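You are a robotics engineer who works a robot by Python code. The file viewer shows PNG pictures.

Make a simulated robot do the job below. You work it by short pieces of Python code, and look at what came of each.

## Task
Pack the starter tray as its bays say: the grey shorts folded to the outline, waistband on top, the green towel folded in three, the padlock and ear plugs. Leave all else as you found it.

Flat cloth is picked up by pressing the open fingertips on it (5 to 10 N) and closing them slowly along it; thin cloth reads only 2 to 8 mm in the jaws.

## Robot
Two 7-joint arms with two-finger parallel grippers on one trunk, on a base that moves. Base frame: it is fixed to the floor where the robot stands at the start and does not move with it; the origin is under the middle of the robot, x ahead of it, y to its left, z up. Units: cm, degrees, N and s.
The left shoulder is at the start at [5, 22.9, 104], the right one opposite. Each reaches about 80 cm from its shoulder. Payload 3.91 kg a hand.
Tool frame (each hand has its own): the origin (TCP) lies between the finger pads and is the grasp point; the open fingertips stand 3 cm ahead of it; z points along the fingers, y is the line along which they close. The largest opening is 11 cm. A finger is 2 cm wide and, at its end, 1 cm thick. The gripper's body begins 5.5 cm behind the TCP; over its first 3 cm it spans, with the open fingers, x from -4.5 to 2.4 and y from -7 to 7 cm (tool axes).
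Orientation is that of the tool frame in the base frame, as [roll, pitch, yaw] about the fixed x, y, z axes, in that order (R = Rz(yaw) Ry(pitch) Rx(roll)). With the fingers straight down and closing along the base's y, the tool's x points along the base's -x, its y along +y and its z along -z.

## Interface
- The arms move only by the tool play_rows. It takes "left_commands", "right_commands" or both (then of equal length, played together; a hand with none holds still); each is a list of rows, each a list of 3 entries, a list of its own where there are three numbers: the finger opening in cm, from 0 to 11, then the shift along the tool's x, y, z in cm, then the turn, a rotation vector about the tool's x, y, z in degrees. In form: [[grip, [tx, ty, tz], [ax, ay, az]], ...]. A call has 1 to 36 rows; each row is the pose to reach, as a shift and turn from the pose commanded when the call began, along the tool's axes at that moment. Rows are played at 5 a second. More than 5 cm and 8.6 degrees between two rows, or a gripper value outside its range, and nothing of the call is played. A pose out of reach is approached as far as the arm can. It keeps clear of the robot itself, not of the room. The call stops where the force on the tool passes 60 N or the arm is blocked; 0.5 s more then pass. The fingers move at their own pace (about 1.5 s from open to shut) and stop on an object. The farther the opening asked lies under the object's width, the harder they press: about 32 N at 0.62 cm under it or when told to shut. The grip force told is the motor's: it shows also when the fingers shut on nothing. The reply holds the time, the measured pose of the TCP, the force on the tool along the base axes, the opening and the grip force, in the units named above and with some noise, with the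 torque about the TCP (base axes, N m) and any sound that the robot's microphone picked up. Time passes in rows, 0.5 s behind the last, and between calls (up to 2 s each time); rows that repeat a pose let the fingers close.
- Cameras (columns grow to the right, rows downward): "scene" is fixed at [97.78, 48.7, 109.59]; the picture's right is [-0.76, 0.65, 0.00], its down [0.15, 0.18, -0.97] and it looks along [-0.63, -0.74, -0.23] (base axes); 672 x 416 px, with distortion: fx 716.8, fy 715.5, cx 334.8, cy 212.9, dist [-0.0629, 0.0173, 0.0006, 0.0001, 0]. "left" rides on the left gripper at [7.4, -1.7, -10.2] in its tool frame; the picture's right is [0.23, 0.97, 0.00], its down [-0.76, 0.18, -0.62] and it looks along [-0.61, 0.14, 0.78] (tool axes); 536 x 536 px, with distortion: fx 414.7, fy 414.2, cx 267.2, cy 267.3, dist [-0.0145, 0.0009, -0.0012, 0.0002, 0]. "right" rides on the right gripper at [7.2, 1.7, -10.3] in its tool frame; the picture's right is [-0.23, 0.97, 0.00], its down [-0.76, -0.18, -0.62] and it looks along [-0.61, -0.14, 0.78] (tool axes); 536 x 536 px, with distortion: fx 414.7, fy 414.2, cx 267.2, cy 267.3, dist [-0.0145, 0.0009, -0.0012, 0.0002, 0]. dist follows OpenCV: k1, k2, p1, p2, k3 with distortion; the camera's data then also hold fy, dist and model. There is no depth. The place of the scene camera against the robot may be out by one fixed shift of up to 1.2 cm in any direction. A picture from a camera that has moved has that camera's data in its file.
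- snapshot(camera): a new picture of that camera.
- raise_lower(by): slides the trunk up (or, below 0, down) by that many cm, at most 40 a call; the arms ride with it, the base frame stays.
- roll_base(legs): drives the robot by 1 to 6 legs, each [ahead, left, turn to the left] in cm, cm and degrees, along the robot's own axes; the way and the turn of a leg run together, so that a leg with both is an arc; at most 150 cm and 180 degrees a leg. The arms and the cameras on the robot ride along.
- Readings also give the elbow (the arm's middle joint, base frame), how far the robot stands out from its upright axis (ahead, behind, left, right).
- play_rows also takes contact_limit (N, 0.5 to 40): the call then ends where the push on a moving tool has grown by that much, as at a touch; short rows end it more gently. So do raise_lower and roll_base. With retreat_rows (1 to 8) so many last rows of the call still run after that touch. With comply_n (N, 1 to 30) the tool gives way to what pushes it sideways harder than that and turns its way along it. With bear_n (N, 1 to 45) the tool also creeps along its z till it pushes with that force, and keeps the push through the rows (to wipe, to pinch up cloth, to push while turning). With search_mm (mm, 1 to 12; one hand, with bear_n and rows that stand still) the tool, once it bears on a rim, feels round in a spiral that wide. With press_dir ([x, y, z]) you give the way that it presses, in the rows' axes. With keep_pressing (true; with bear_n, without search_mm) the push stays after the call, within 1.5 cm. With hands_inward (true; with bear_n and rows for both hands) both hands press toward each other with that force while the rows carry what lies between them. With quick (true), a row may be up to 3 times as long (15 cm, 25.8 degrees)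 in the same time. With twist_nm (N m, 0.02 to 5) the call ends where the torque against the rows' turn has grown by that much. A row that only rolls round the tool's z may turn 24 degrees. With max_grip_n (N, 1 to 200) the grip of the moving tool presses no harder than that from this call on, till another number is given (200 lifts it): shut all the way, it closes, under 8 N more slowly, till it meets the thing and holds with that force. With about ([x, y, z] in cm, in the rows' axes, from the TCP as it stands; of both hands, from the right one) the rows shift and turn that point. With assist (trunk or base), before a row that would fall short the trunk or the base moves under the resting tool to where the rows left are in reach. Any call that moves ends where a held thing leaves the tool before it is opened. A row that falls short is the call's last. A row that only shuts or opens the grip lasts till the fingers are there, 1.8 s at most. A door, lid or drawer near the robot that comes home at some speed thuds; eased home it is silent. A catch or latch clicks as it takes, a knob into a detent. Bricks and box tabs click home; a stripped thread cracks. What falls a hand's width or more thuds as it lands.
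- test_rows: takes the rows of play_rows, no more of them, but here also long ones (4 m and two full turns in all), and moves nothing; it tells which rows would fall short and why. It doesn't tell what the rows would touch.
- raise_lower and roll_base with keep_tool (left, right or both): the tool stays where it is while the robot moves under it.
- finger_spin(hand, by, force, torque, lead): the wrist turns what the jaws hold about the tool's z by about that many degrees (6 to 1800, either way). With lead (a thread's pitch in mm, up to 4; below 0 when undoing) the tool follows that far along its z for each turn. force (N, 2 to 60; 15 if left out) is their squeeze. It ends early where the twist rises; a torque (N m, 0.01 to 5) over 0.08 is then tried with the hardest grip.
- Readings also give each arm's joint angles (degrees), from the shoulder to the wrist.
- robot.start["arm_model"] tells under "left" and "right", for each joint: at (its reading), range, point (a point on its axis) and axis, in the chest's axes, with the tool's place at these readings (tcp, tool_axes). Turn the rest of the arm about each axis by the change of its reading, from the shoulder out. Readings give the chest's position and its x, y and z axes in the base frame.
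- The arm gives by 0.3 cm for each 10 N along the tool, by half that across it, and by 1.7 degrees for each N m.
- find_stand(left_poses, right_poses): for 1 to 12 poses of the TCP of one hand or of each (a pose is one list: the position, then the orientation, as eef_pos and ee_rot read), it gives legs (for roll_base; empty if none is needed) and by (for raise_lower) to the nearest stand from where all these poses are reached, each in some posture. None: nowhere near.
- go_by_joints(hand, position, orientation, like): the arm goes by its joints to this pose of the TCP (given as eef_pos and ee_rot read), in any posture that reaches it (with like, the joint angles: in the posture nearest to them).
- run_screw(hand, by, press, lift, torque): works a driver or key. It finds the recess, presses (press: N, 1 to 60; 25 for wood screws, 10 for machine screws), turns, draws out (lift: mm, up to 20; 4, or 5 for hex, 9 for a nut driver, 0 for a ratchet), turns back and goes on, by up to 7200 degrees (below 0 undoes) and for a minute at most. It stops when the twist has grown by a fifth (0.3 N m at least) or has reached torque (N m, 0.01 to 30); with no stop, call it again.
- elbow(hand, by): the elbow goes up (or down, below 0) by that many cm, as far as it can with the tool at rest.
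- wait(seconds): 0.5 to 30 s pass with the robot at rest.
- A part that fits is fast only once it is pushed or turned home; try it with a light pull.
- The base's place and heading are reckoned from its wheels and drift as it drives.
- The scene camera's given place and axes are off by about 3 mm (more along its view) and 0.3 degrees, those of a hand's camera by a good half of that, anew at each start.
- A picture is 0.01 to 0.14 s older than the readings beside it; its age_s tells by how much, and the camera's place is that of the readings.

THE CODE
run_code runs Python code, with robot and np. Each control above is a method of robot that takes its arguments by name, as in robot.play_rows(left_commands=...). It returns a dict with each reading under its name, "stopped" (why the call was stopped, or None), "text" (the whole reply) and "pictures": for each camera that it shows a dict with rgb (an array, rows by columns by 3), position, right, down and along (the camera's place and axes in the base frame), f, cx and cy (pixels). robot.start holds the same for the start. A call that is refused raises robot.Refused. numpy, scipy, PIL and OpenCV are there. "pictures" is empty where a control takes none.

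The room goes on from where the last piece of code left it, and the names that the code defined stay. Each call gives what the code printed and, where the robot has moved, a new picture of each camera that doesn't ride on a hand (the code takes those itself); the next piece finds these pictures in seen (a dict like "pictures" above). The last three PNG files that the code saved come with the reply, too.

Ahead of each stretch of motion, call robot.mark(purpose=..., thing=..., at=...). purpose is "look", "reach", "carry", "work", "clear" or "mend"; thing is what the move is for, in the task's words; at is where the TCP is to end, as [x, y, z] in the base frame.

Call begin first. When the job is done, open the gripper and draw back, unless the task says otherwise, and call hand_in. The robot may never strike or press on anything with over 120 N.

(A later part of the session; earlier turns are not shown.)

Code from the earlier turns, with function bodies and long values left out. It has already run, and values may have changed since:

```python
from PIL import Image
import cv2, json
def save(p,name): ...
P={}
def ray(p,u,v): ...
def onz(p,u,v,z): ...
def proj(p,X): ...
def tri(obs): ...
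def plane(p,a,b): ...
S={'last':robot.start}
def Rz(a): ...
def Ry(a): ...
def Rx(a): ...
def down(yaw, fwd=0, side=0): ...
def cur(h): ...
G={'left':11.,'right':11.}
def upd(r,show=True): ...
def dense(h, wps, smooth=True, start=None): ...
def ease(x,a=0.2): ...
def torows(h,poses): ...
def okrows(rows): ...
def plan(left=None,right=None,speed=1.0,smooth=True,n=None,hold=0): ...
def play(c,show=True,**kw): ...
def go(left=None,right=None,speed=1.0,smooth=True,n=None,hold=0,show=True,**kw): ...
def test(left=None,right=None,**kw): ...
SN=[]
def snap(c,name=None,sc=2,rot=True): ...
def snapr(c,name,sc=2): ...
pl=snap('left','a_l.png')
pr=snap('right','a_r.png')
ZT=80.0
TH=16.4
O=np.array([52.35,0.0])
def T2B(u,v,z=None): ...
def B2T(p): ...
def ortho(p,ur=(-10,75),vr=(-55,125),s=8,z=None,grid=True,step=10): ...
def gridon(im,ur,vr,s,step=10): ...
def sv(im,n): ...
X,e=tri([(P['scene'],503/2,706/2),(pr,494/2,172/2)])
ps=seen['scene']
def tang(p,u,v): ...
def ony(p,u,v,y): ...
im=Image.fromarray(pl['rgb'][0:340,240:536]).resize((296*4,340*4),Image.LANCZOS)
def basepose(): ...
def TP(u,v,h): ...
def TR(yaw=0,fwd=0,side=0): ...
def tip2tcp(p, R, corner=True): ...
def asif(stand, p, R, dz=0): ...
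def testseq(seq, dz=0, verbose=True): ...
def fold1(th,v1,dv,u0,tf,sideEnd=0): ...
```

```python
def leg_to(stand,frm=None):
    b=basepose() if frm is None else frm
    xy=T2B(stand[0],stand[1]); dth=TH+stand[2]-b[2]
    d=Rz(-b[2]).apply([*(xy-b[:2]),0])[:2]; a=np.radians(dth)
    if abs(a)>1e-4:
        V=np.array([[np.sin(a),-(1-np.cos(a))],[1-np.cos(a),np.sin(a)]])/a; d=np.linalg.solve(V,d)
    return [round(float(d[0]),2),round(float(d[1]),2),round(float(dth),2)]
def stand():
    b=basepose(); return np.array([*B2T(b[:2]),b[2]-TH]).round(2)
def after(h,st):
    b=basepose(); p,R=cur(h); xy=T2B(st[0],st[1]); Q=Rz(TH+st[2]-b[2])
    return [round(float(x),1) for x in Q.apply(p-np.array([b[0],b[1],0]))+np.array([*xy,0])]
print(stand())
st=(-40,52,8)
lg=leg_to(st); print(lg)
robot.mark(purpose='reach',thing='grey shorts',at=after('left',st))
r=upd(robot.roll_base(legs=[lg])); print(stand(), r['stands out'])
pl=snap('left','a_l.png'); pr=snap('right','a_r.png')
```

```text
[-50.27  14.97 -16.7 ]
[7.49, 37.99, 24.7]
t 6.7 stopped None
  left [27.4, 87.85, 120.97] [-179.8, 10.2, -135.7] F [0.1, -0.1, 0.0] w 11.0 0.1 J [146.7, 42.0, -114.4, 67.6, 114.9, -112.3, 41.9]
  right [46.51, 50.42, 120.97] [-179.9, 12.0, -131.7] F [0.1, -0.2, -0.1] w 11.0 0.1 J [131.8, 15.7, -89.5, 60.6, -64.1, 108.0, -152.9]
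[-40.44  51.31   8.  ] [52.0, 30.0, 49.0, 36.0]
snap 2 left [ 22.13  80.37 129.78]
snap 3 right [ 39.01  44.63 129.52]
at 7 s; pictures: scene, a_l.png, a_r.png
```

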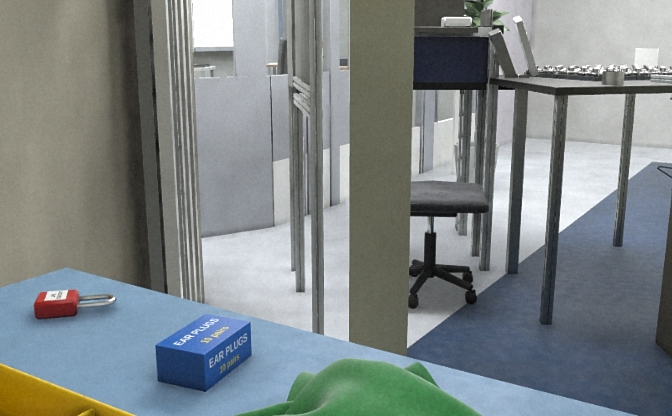

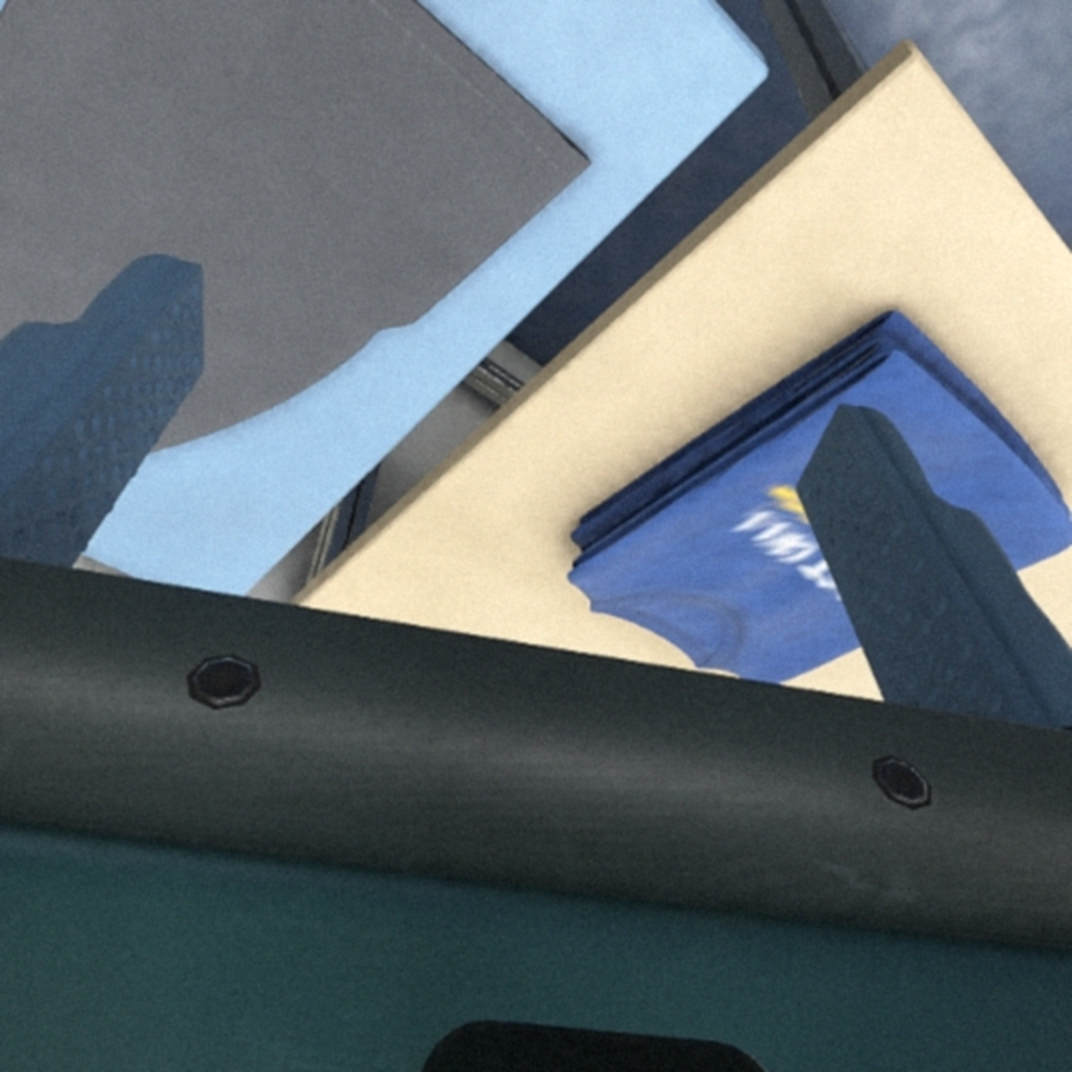

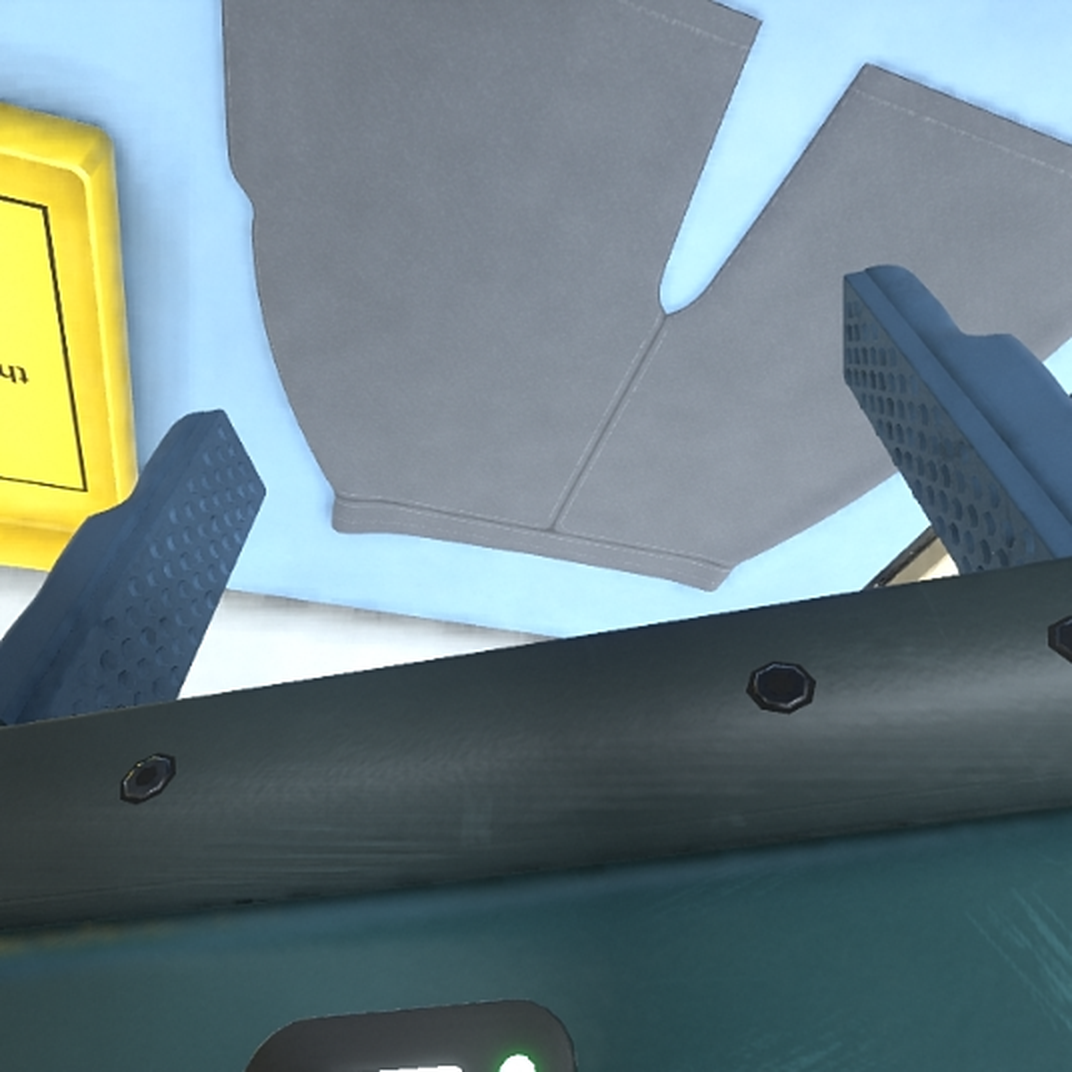

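```python
sv(ortho(pl,ur=(-10,75),vr=(25,135),s=10),'o_l.png'); sv(ortho(pr,ur=(-10,75),vr=(15,125),s=10),'o_r.png')
p0=SN[0][1]
def tt(p,u,v,z=None): return B2T(onz(p,u/2,v/2,ZT+0.3 if z is None else z)).round(1)
print('hem outer L',tt(pl,592,162),'waist base L',tt(pl,148,455), 'table corner',tt(pl,768,72,80))
print('inner hem R',tt(pr,762,21),tt(p0,1028,204),'inner hem L',tt(pr,867,65),'crotch',tt(pr,668,314))
for nm,o in [('fly top',[(p0,750/2,611/2),(pr,553/2,528/2)]),('inner hem',[(p0,1028/2,204/2),(pr,762/2,21/2)]),('notchL',[(pl,148/2,455/2),(pr,733/2,567/2)]),('waistR',[(p0,553/2,604/2),(pr,334/2,529/2)]),('outl',[(p0,371/2,343/2),(pr,46/2,207/2)]),('outl2',[(p0,341/2,561/2),(pr,86/2,490/2)]),('rim',[(p0,431/2,330/2),(pr,87/2,175/2)])]:
    X,e=tri(o); print(nm,B2T(X).round(1),e)
```

```text
hem outer L [  9.7 101.1  80.3] waist base L [52.3 90.4 80.3] table corner [ -0.3 105.   80. ]
inner hem R [10.7 65.7 80.3] [ 9.9 65.8 80.3] inner hem L [10.8 72.6 80.3] crotch [29.3 69.2 80.3]
fly top [52.6 69.  80.9] [0.33, 0.33]
inner hem [10.4 66.  79.7] [0.38, 0.38]
notchL [56.9 90.8 77.2] [0.65, 0.65]
waistR [56.9 50.1 81.8] [0.37, 0.37]
outl [33.4 28.8 79.9] [0.31, 0.31]
outl2 [59.8 29.5 79.9] [0.39, 0.39]
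rim [27.6 32.7 84.5] [0.32, 0.32]
at 7 s; pictures: o_l.png, o_r.png
```

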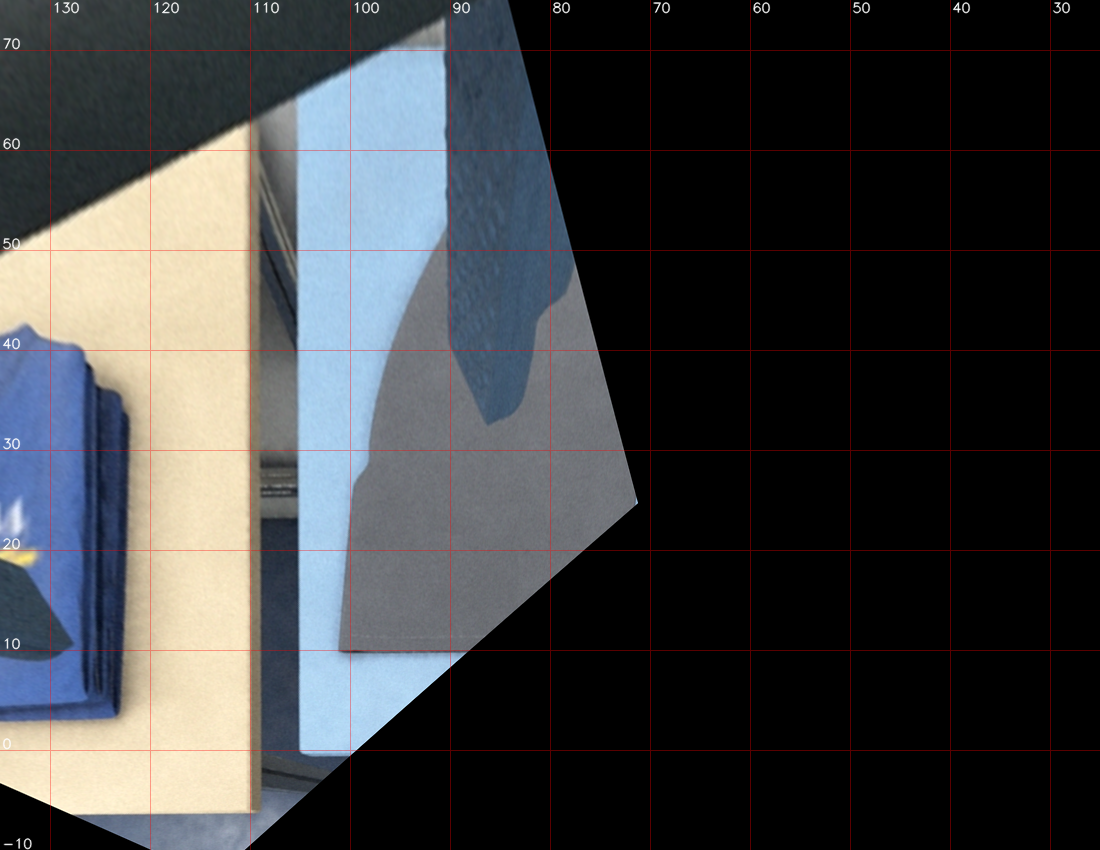

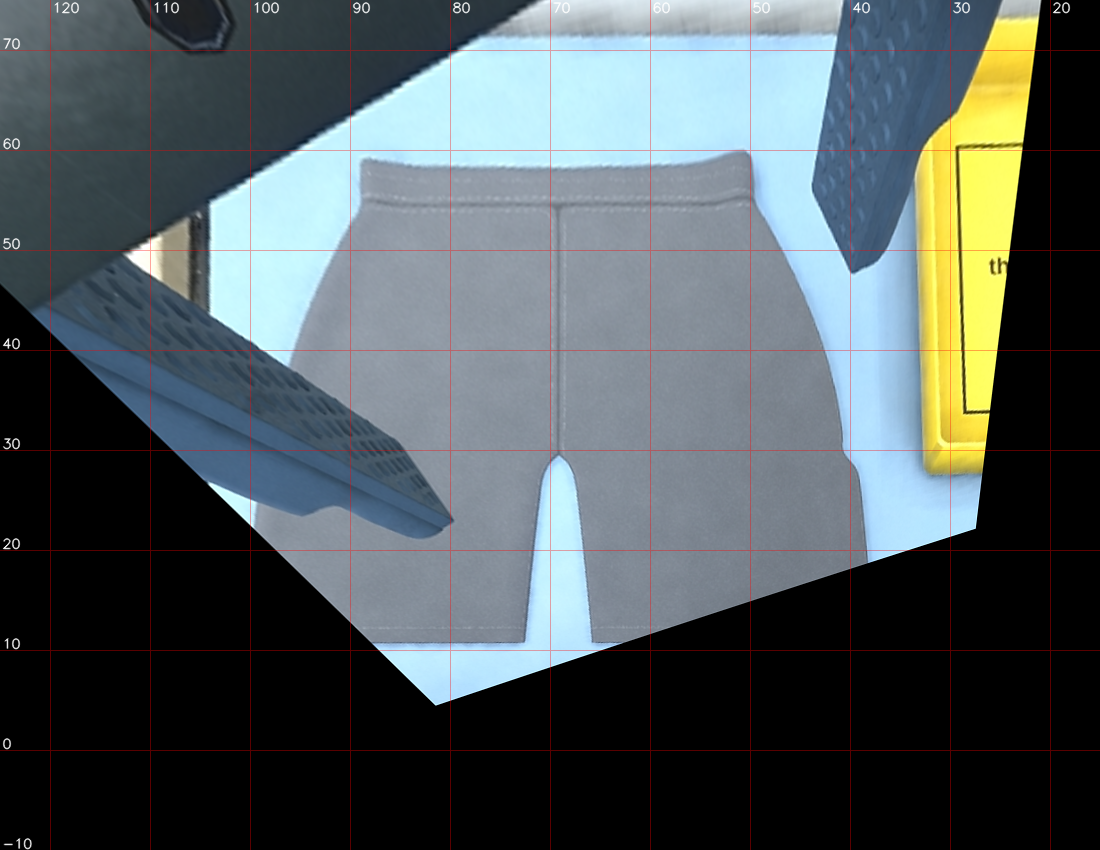

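```python
st=(-20.5,59,45)
lg=leg_to(st); print(lg)
robot.mark(purpose='reach',thing='grey shorts',at=after('left',st))
t0=S['last']['time']
r=upd(robot.roll_base(legs=[lg])); print(stand(), r['stands out'],r['time']-t0)
Rn=TR(0,0);Rf=TR(0,31)
Ln=tip2tcp(TP(12.6,98.0,5),Rn); Rr=tip2tcp(TP(53.5,86.2,5),Rf)
Lw=[(Ln+[0,0,8],Rn,4.5),(Ln,Rn,4)]
Rw=[(Rr+np.array([*(T2B(-8,0)-O),12]),TR(5,28),5),(Rr,Rf,4)]
test(Lw,Rw)
pr=snap('right','a_r.png')
```

```text
[21.65, -2.05, 37.0]
t 9.1 stopped None
  left [7.84, 107.51, 120.97] [-179.8, 10.2, -98.0] F [0.1, 0.0, 0.1] w 11.0 0.0 J [146.7, 42.0, -114.4, 67.6, 114.9, -112.3, 41.9]
  right [45.84, 89.58, 120.97] [-179.9, 12.0, -94.1] F [-0.1, 0.0, 0.0] w 11.0 0.0 J [131.8, 15.7, -89.5, 60.6, -64.1, 108.0, -152.9]
[-20.63  59.17  45.5 ] [52.0, 30.0, 49.0, 36.0] 2.3999999999999995
16 rows: every row is in reach
snap 4 right [ 43.42  80.44 129.5 ]
at 9 s; pictures: scene, a_r.png
```

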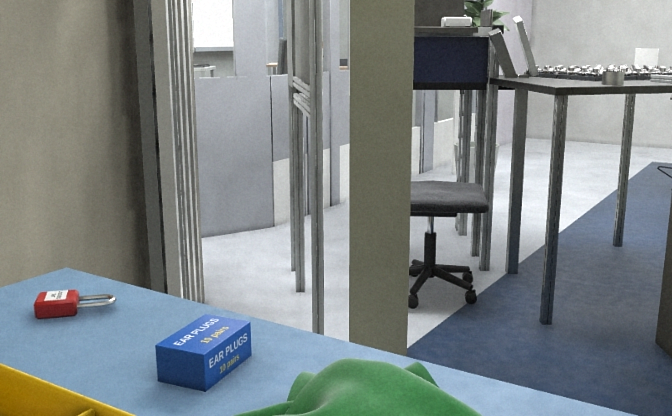

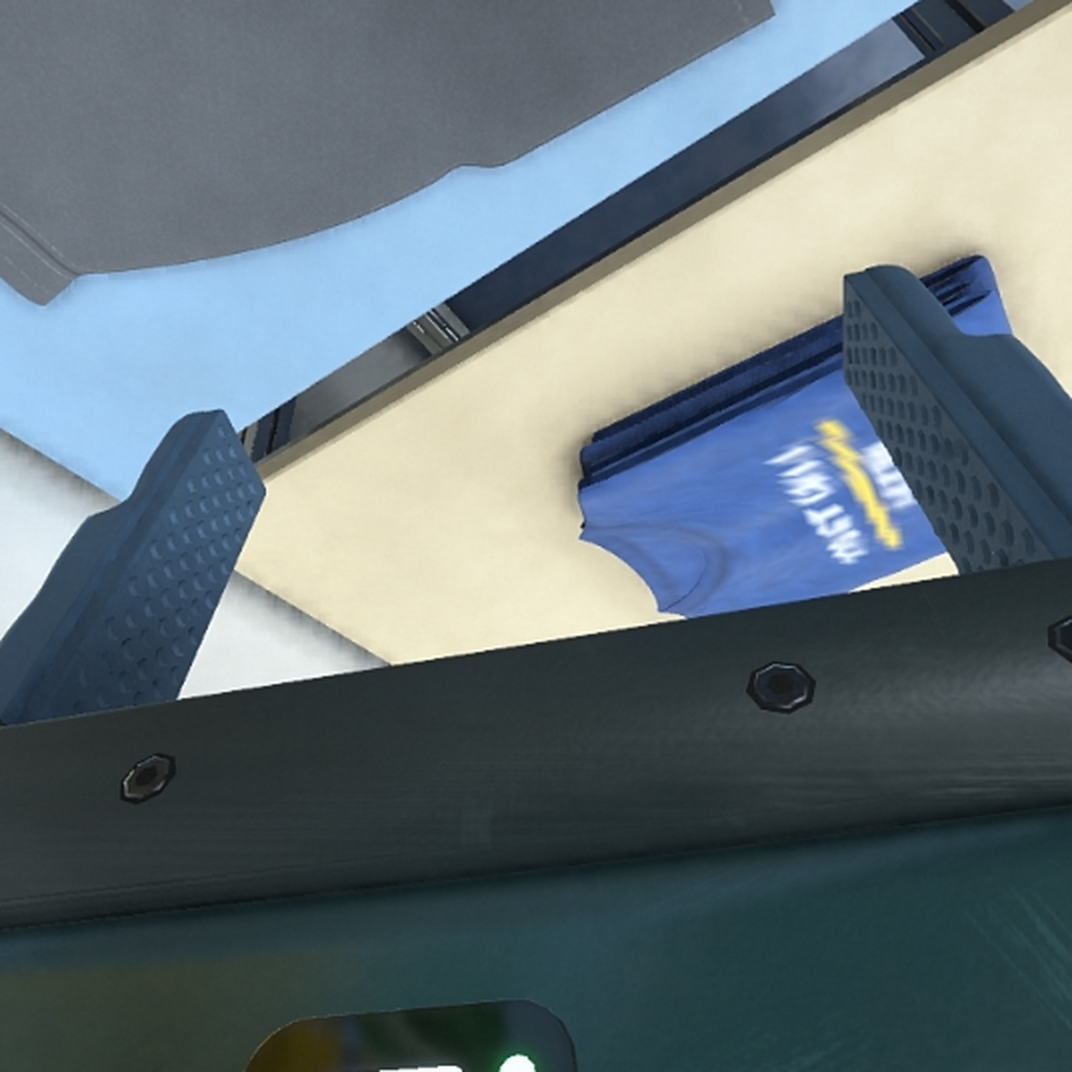

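```python
robot.mark(purpose='reach',thing='grey shorts',at=list(Ln.round(1)))
go(Lw,Rw,speed=0.85)
pl=snap('left','a_l.png'); pr=snap('right','a_r.png')
```

```text
t 13.1 stopped None
  left [36.75, 97.61, 87.98] [179.8, 0.0, -163.5] F [-0.1, 0.0, -0.1] w 4.15 0.0 J [107.6, 13.5, -111.0, 78.8, 110.3, -77.8, 14.5]
  right [77.83, 97.43, 87.94] [-180.0, 30.7, -163.3] F [0.4, -0.1, -0.5] w 4.01 0.0 J [98.7, 22.4, -113.9, 43.4, -98.4, 69.6, -109.6]
  >> ["left joints allow a turn about the tool's z of: [180.0, -170.0]", "right joints allow a turn about the tool's z of: [280.0, -60.0]"]
snap 5 left [30.26 93.88 98.25]
snap 6 right [66.24 95.71 93.06]
at 13 s; pictures: scene, a_l.png, a_r.png
```

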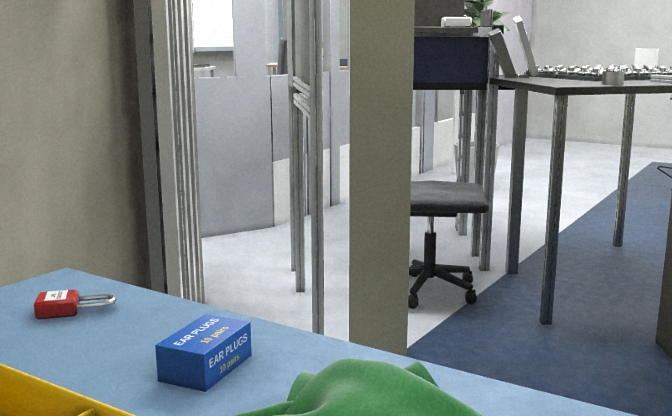

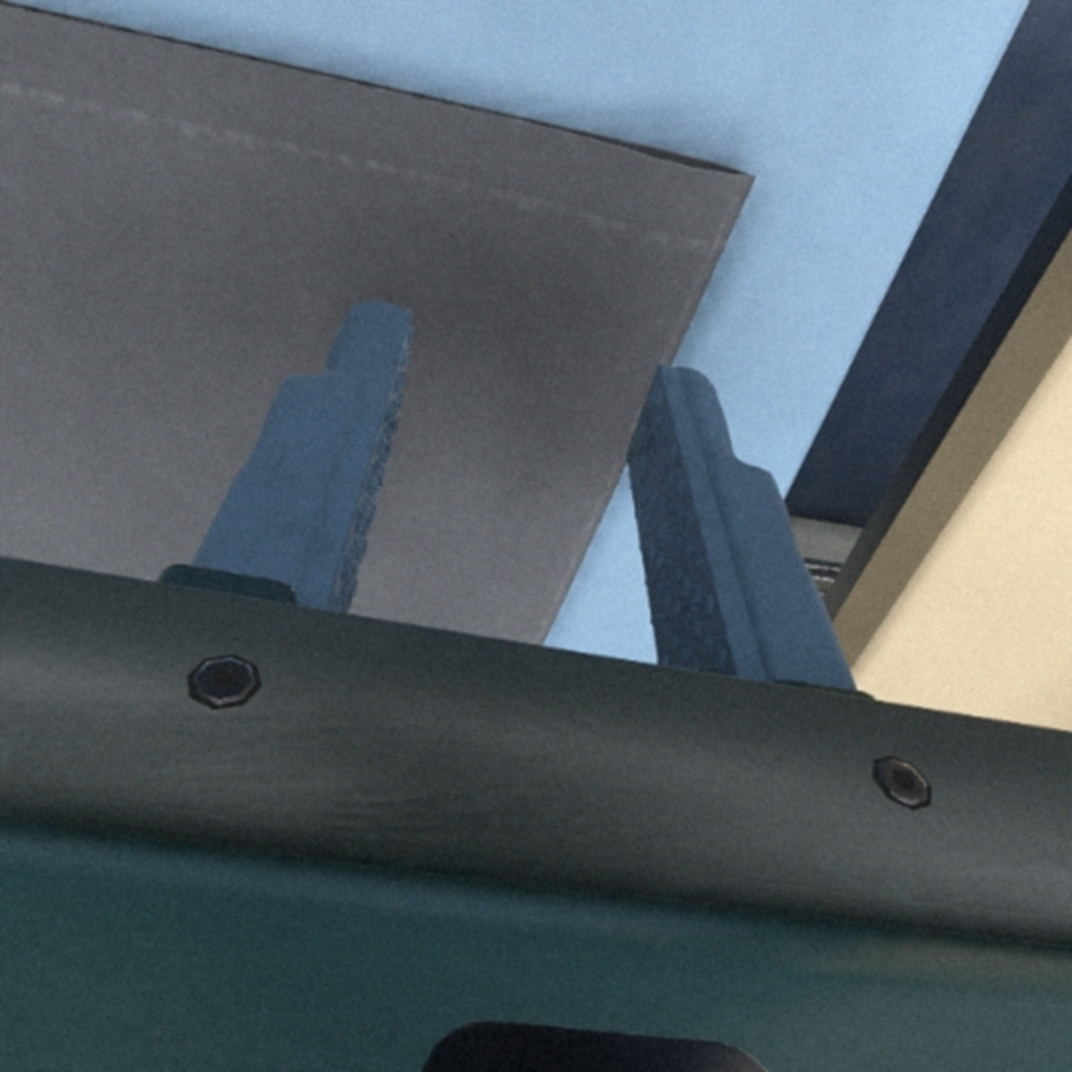

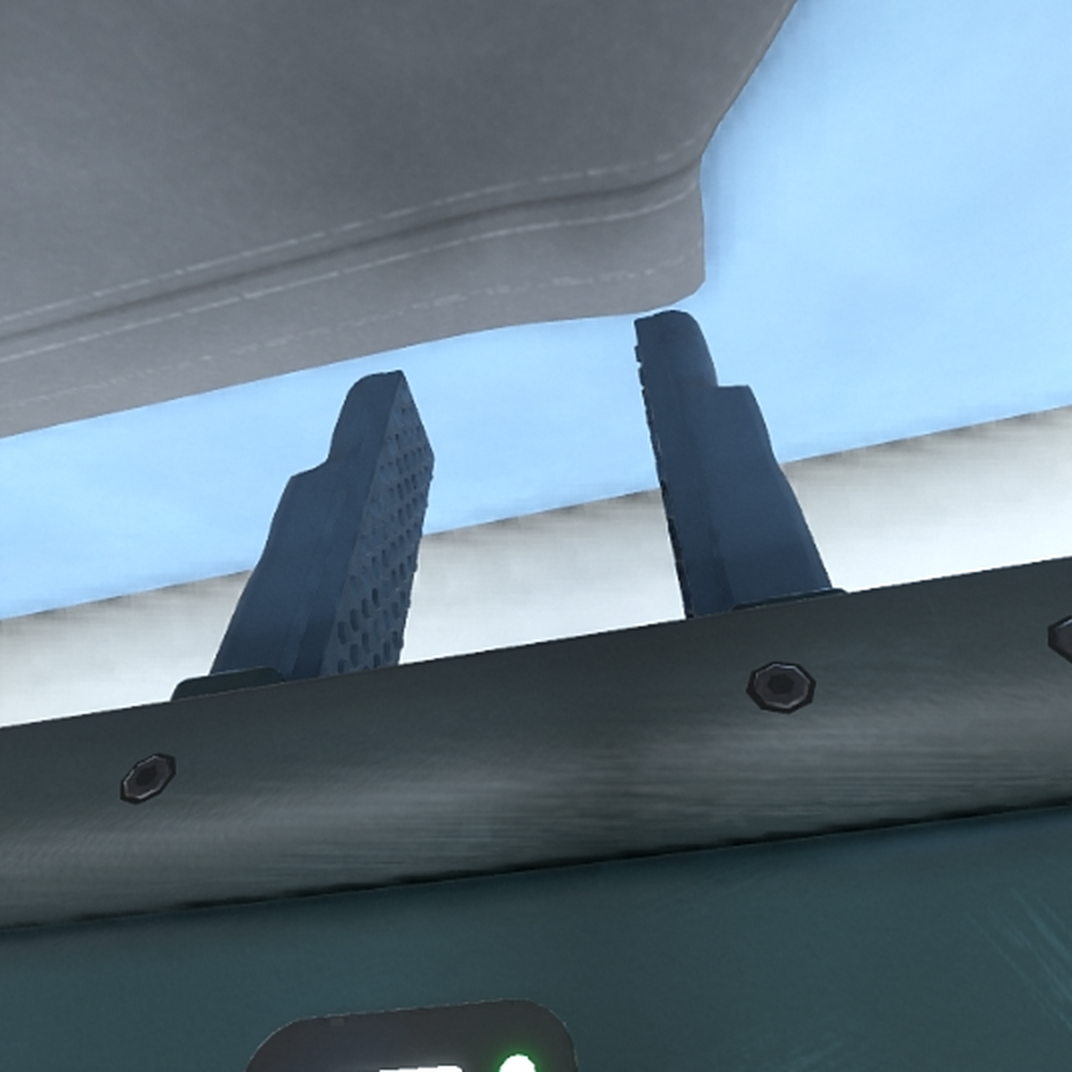

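```python
print('hem corner',tt(pl,753,177), 'edge',tt(pl,672,362),tt(pl,545,640))
for z in (80.3,81,81.5): print(z,'waist corner',tt(pr,705,281,z),'junction',tt(pr,702,155,z),tt(pr,797,2,z))
X,e=tri([(pr,702/2,155/2),(SN[4][1],78/2,274/2)]);print(B2T(X),e)
X,e=tri([(pl,753/2,177/2),(SN[4][1],774/2,13/2)]);print(B2T(X),e)
X,e=tri([(pl,753/2,177/2),(SN[2][1],592/2,162/2)]);print(B2T(X),e)
# fingertips in the tool frame
def tipcheck(p,h,pts):
    P0,R=cur(h)
    for u,v in pts:
        o,d=ray(p,u/2,v/2); o=R.inv().apply(o-P0); d=R.inv().apply(d); print((o+d*(3-o[2])/d[2]).round(2))
tipcheck(pl,'left',[(412,312),(662,366),(627,455)]); tipcheck(pr,'right',[(402,371),(435,466),(636,320)])
```

```text
hem corner [  9.  101.9  80.3] edge [ 13.4 101.6  80.3] [ 23.2 100.9  80.3]
80.3 waist corner [57.9 90.3 80.3] junction [53.8 90.3 80.3] [50.9 91.9 80.3]
81 waist corner [57.  90.2 81. ] junction [53.1 90.1 81. ] [50.3 91.6 81. ]
81.5 waist corner [56.3 90.1 81.5] junction [52.5 90.  81.5] [49.9 91.5 81.5]
[55.84939668 90.56085708 78.33646234] [0.06, 0.06]
[  9.98167332 103.34336944  75.87559892] [0.11, 0.11]
[ 7.71364776 99.54087728 86.5524823 ] [0.37, 0.37]
[ 1.19 -2.4   3.  ]
[1.2  2.03 3.  ]
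[-0.73  1.98  3.  ]
[ 1.18 -2.18  3.  ]
[-0.89 -2.21  3.  ]
[1.18 2.02 3.  ]
at 13 s; pictures: none, as the robot has not moved
```

```python
Ln=tip2tcp(TP(11.6,99.0,0.9),Rn); Rr=tip2tcp(TP(53.0,87.3,0.9),Rf)
robot.mark(purpose='reach',thing='grey shorts',at=list(Ln.round(1)))
go([(Ln,Rn,4)],[(Rr,Rf,4)],n=4)
def pinchrows(w,nw=6,nc=10,nh=2,shift=(0,0,0)):
    s=np.array(shift,float)
    return [[w,[0,0,0],[0,0,0]]]*nw+[[round(w*(1-(i+1)/nc),2),list((s*(i+1)/nc).round(3)),[0,0,0]] for i in range(nc)]+[[0,list(s),[0,0,0]]]*nh
robot.mark(purpose='work',thing='grey shorts',at=list((Ln-[0,0,0.8]).round(1)))
play({'left_commands':pinchrows(4),'right_commands':pinchrows(4)},bear_n=7)
pl=snap('left','a_l.png'); pr=snap('right','a_r.png')
```

```text
t 14.4 stopped None
  left [35.47, 98.17, 83.94] [179.8, 0.0, -163.5] F [-0.1, -0.1, 0.0] w 4.15 0.1 J [103.9, 15.5, -112.7, 80.9, 106.6, -74.1, 15.0]
  right [77.08, 98.26, 83.92] [179.7, 31.1, -163.8] F [0.4, -0.3, -0.3] w 4.01 0.1 J [94.4, 20.1, -114.6, 41.1, -99.8, 66.4, -106.8]
  >> ["left joints allow a turn about the tool's z of: [180.0, -170.0]", "right joints allow a turn about the tool's z of: [280.0, -60.0]"]
t 18.6 stopped None
  left [35.61, 98.12, 83.05] [-179.8, 0.2, -163.9] F [1.0, -0.4, 7.0] w 0.54 23.8 J [102.4, 15.3, -112.5, 80.3, 105.9, -73.5, 14.3]
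  right [77.78, 98.53, 83.05] [179.7, 31.6, -164.0] F [-0.9, -0.5, 7.0] w 0.8 22.9 J [92.4, 18.4, -114.2, 36.4, -99.7, 65.0, -108.9]
  >> ["left joints allow a turn about the tool's z of: [180.0, -170.0]", "right joints allow a turn about the tool's z of: [280.0, -60.0]"]
snap 7 left [29.02 94.54 93.3 ]
snap 8 right [66.09 96.85 88.01]
at 19 s; pictures: scene, a_l.png, a_r.png
```

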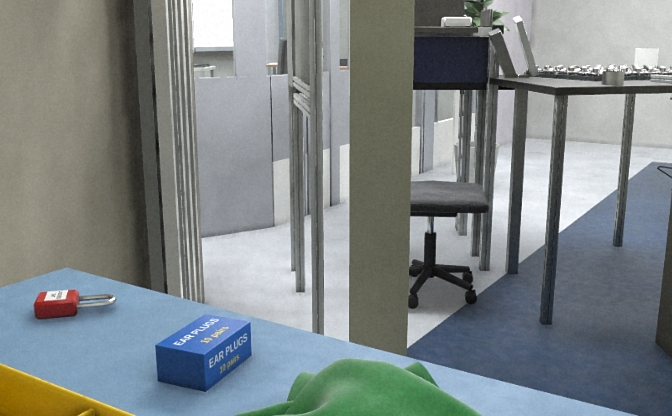

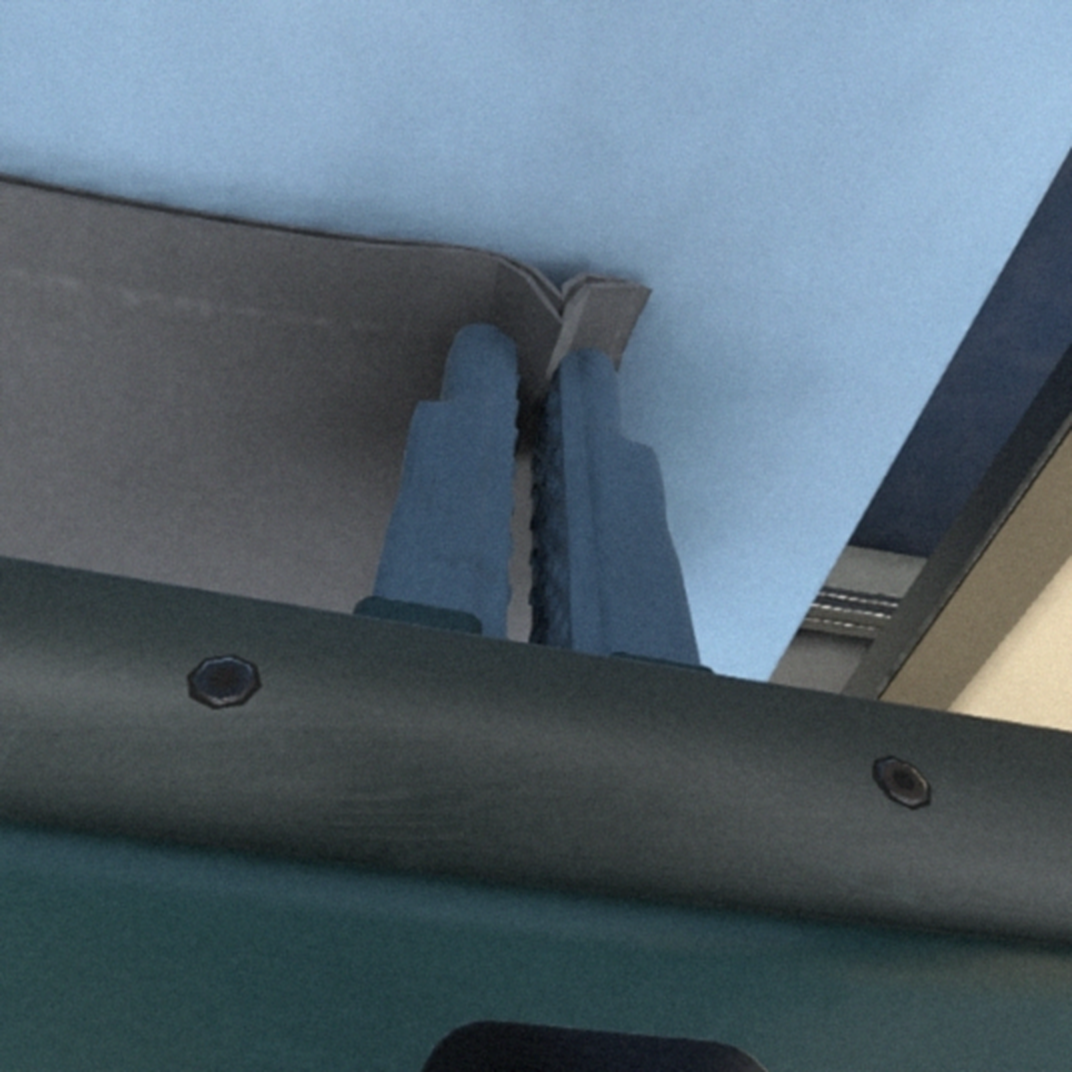

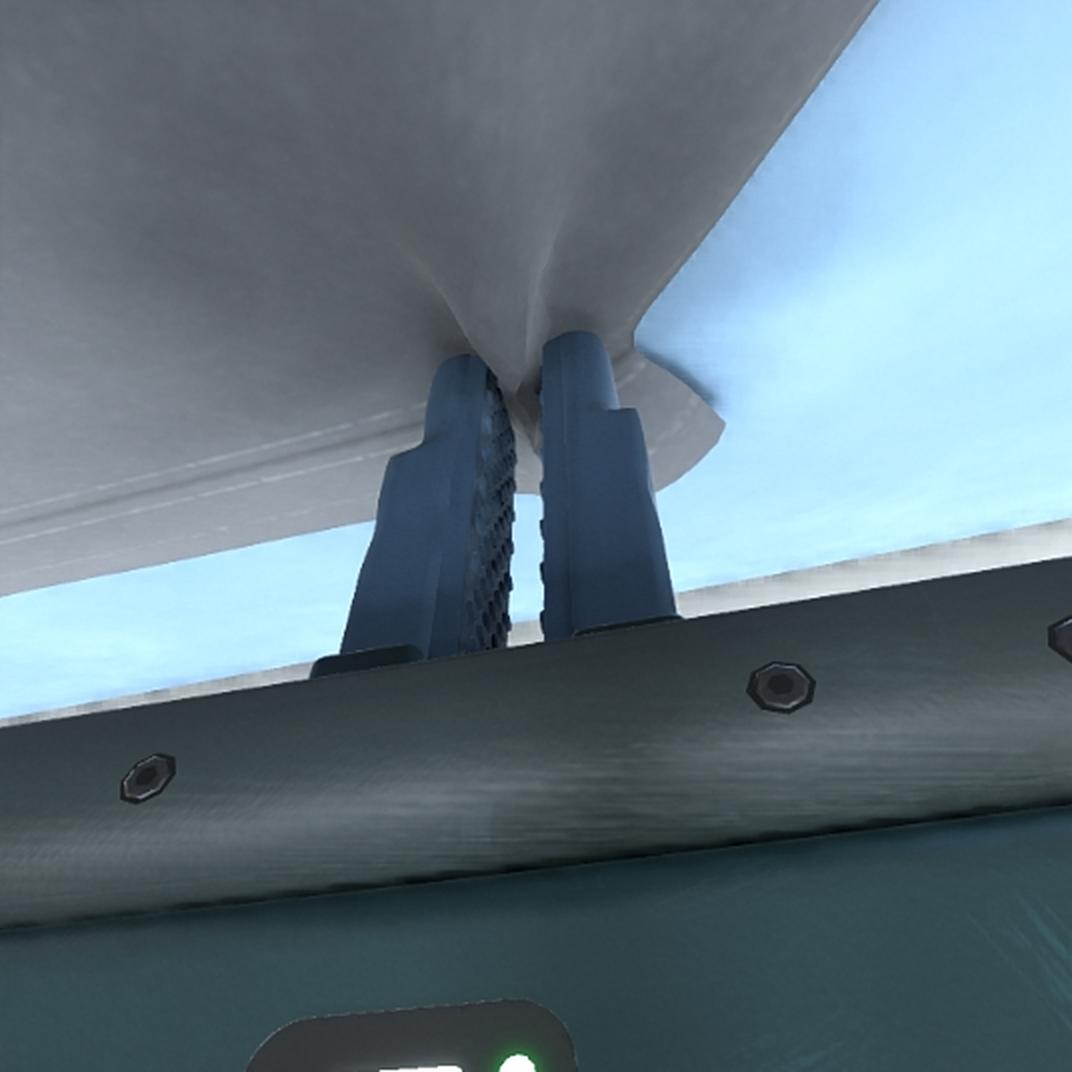

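```python
def tip(h):
    p,R=cur(h); q=B2T(p+3*R.apply([0,0,1])); q[2]-=ZT; return q.round(2)
def T(u,v,h,R,g=None): return (TP(u,v,h)-3*R.apply([0,0,1]),R,g)
print(tip('left'),tip('right'))
Lw=[T(11.7,96.5,5,Rn,0),T(12,90.5,14,Rn,0),T(12.3,83.1,20.5,Rn,0)]
Rw=[T(53.8,86.7,3.2,Rf,0),T(53.7,85.3,6.5,Rf,0),T(53.6,83.5,9,Rf,0)]
robot.mark(purpose='work',thing='grey shorts',at=list(Lw[-1][0].round(1)))
go(Lw,Rw,speed=0.6)
print(tip('left'),tip('right'))
pl=snap('left','a_l.png'); pr=snap('right','a_r.png')
```

```text
[1.165e+01 9.884e+01 5.000e-02] [53.79 87.35  0.49]
t 21.7 stopped None
  left [40.69, 83.33, 103.07] [-179.9, -0.2, -163.5] F [0.8, 0.2, -0.8] w 0.54 22.9 J [122.3, 2.6, -96.5, 80.5, 122.7, -91.2, 30.9]
  right [78.79, 94.86, 91.04] [-179.7, 30.6, -163.7] F [-0.5, -0.5, -0.7] w 0.78 22.4 J [103.3, 28.2, -113.6, 51.4, -99.2, 73.1, -108.6]
  >> ["left joints allow a turn about the tool's z of: [210.0, -160.0]", "right joints allow a turn about the tool's z of: [280.0, -60.0]"]
[12.33 83.23 20.07] [53.67 83.52  8.46]
snap 9 left [ 34.24  79.66 113.39]
snap 10 right [67.19 93.29 96.19]
at 23 s; pictures: scene, a_l.png, a_r.png
```

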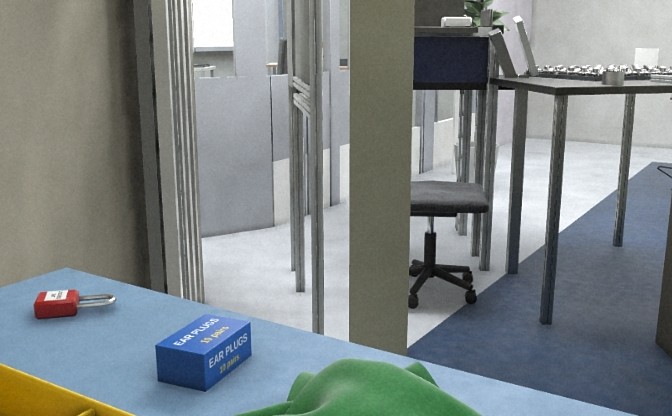

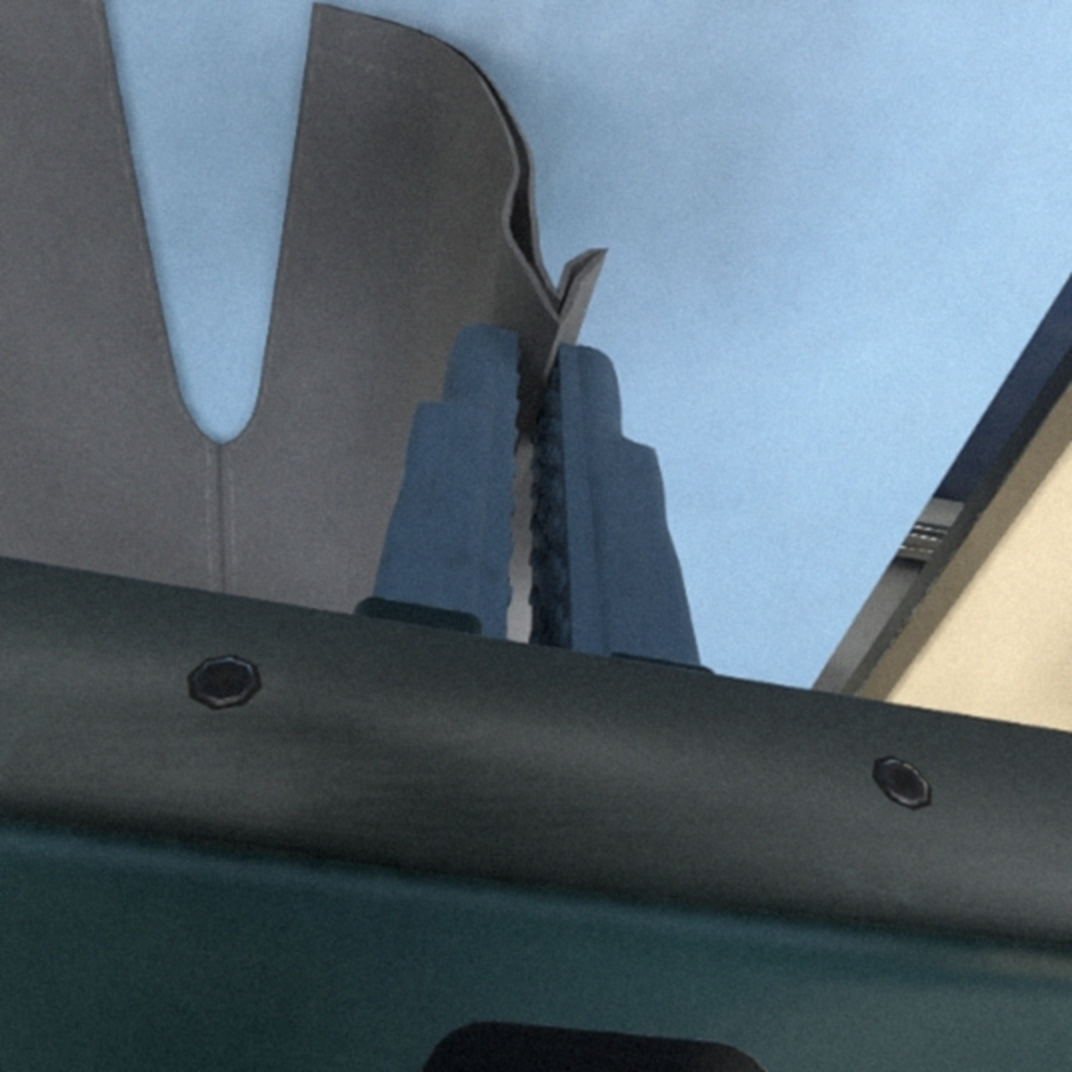

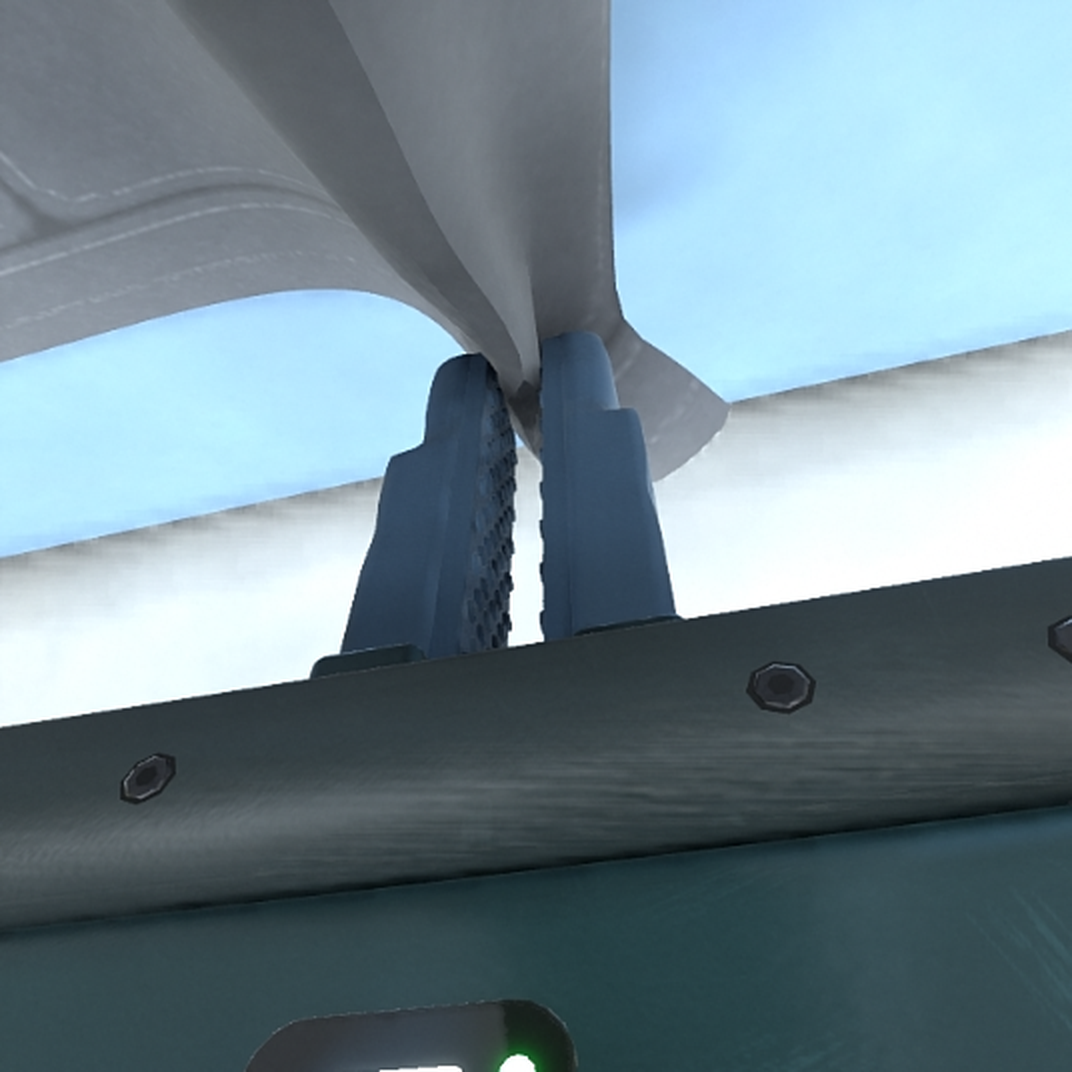

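```python
print('crotch',tt(pl,220,444),'fly',tt(pl,225,590),'inner hem L',tt(pl,315,4),'R edge',tt(pl,103,2),'waist centre',tt(pr,50,222,80.5))
s=stand(); st=(s[0],s[1]-22,s[2])
lg=leg_to(st); print(lg)
robot.mark(purpose='work',thing='grey shorts',at=after('left',st))
r=upd(robot.roll_base(legs=[lg])); print(stand(),tip('left'),tip('right'))
pl=snap('left','a_l.png'); pr=snap('right','a_r.png')
```

```text
crotch [28.7 71.9 80.3] fly [38.1 72.1 80.3] inner hem L [10.  75.  80.3] R edge [11.5 68.  80.3] waist centre [54.1 72.1 80.5]
[-15.69, -15.42, 0.0]
t 24.9 stopped None
  left [46.73, 62.26, 103.08] [-179.9, -0.2, -163.5] F [0.9, 0.1, -0.7] w 0.54 23.4 J [122.3, 2.6, -96.5, 80.4, 122.7, -91.2, 30.8]
  right [84.83, 73.76, 91.04] [-179.7, 30.6, -163.8] F [-0.1, -0.3, -0.8] w 0.78 21.9 J [103.3, 28.2, -113.6, 51.3, -99.2, 73.0, -108.6]
[-20.32  37.49  45.4 ] [12.18 61.31 20.08] [53.51 61.57  8.46]
snap 11 left [ 40.25  58.63 113.36]
snap 12 right [73.22 72.17 96.19]
at 26 s; pictures: scene, a_l.png, a_r.png
```

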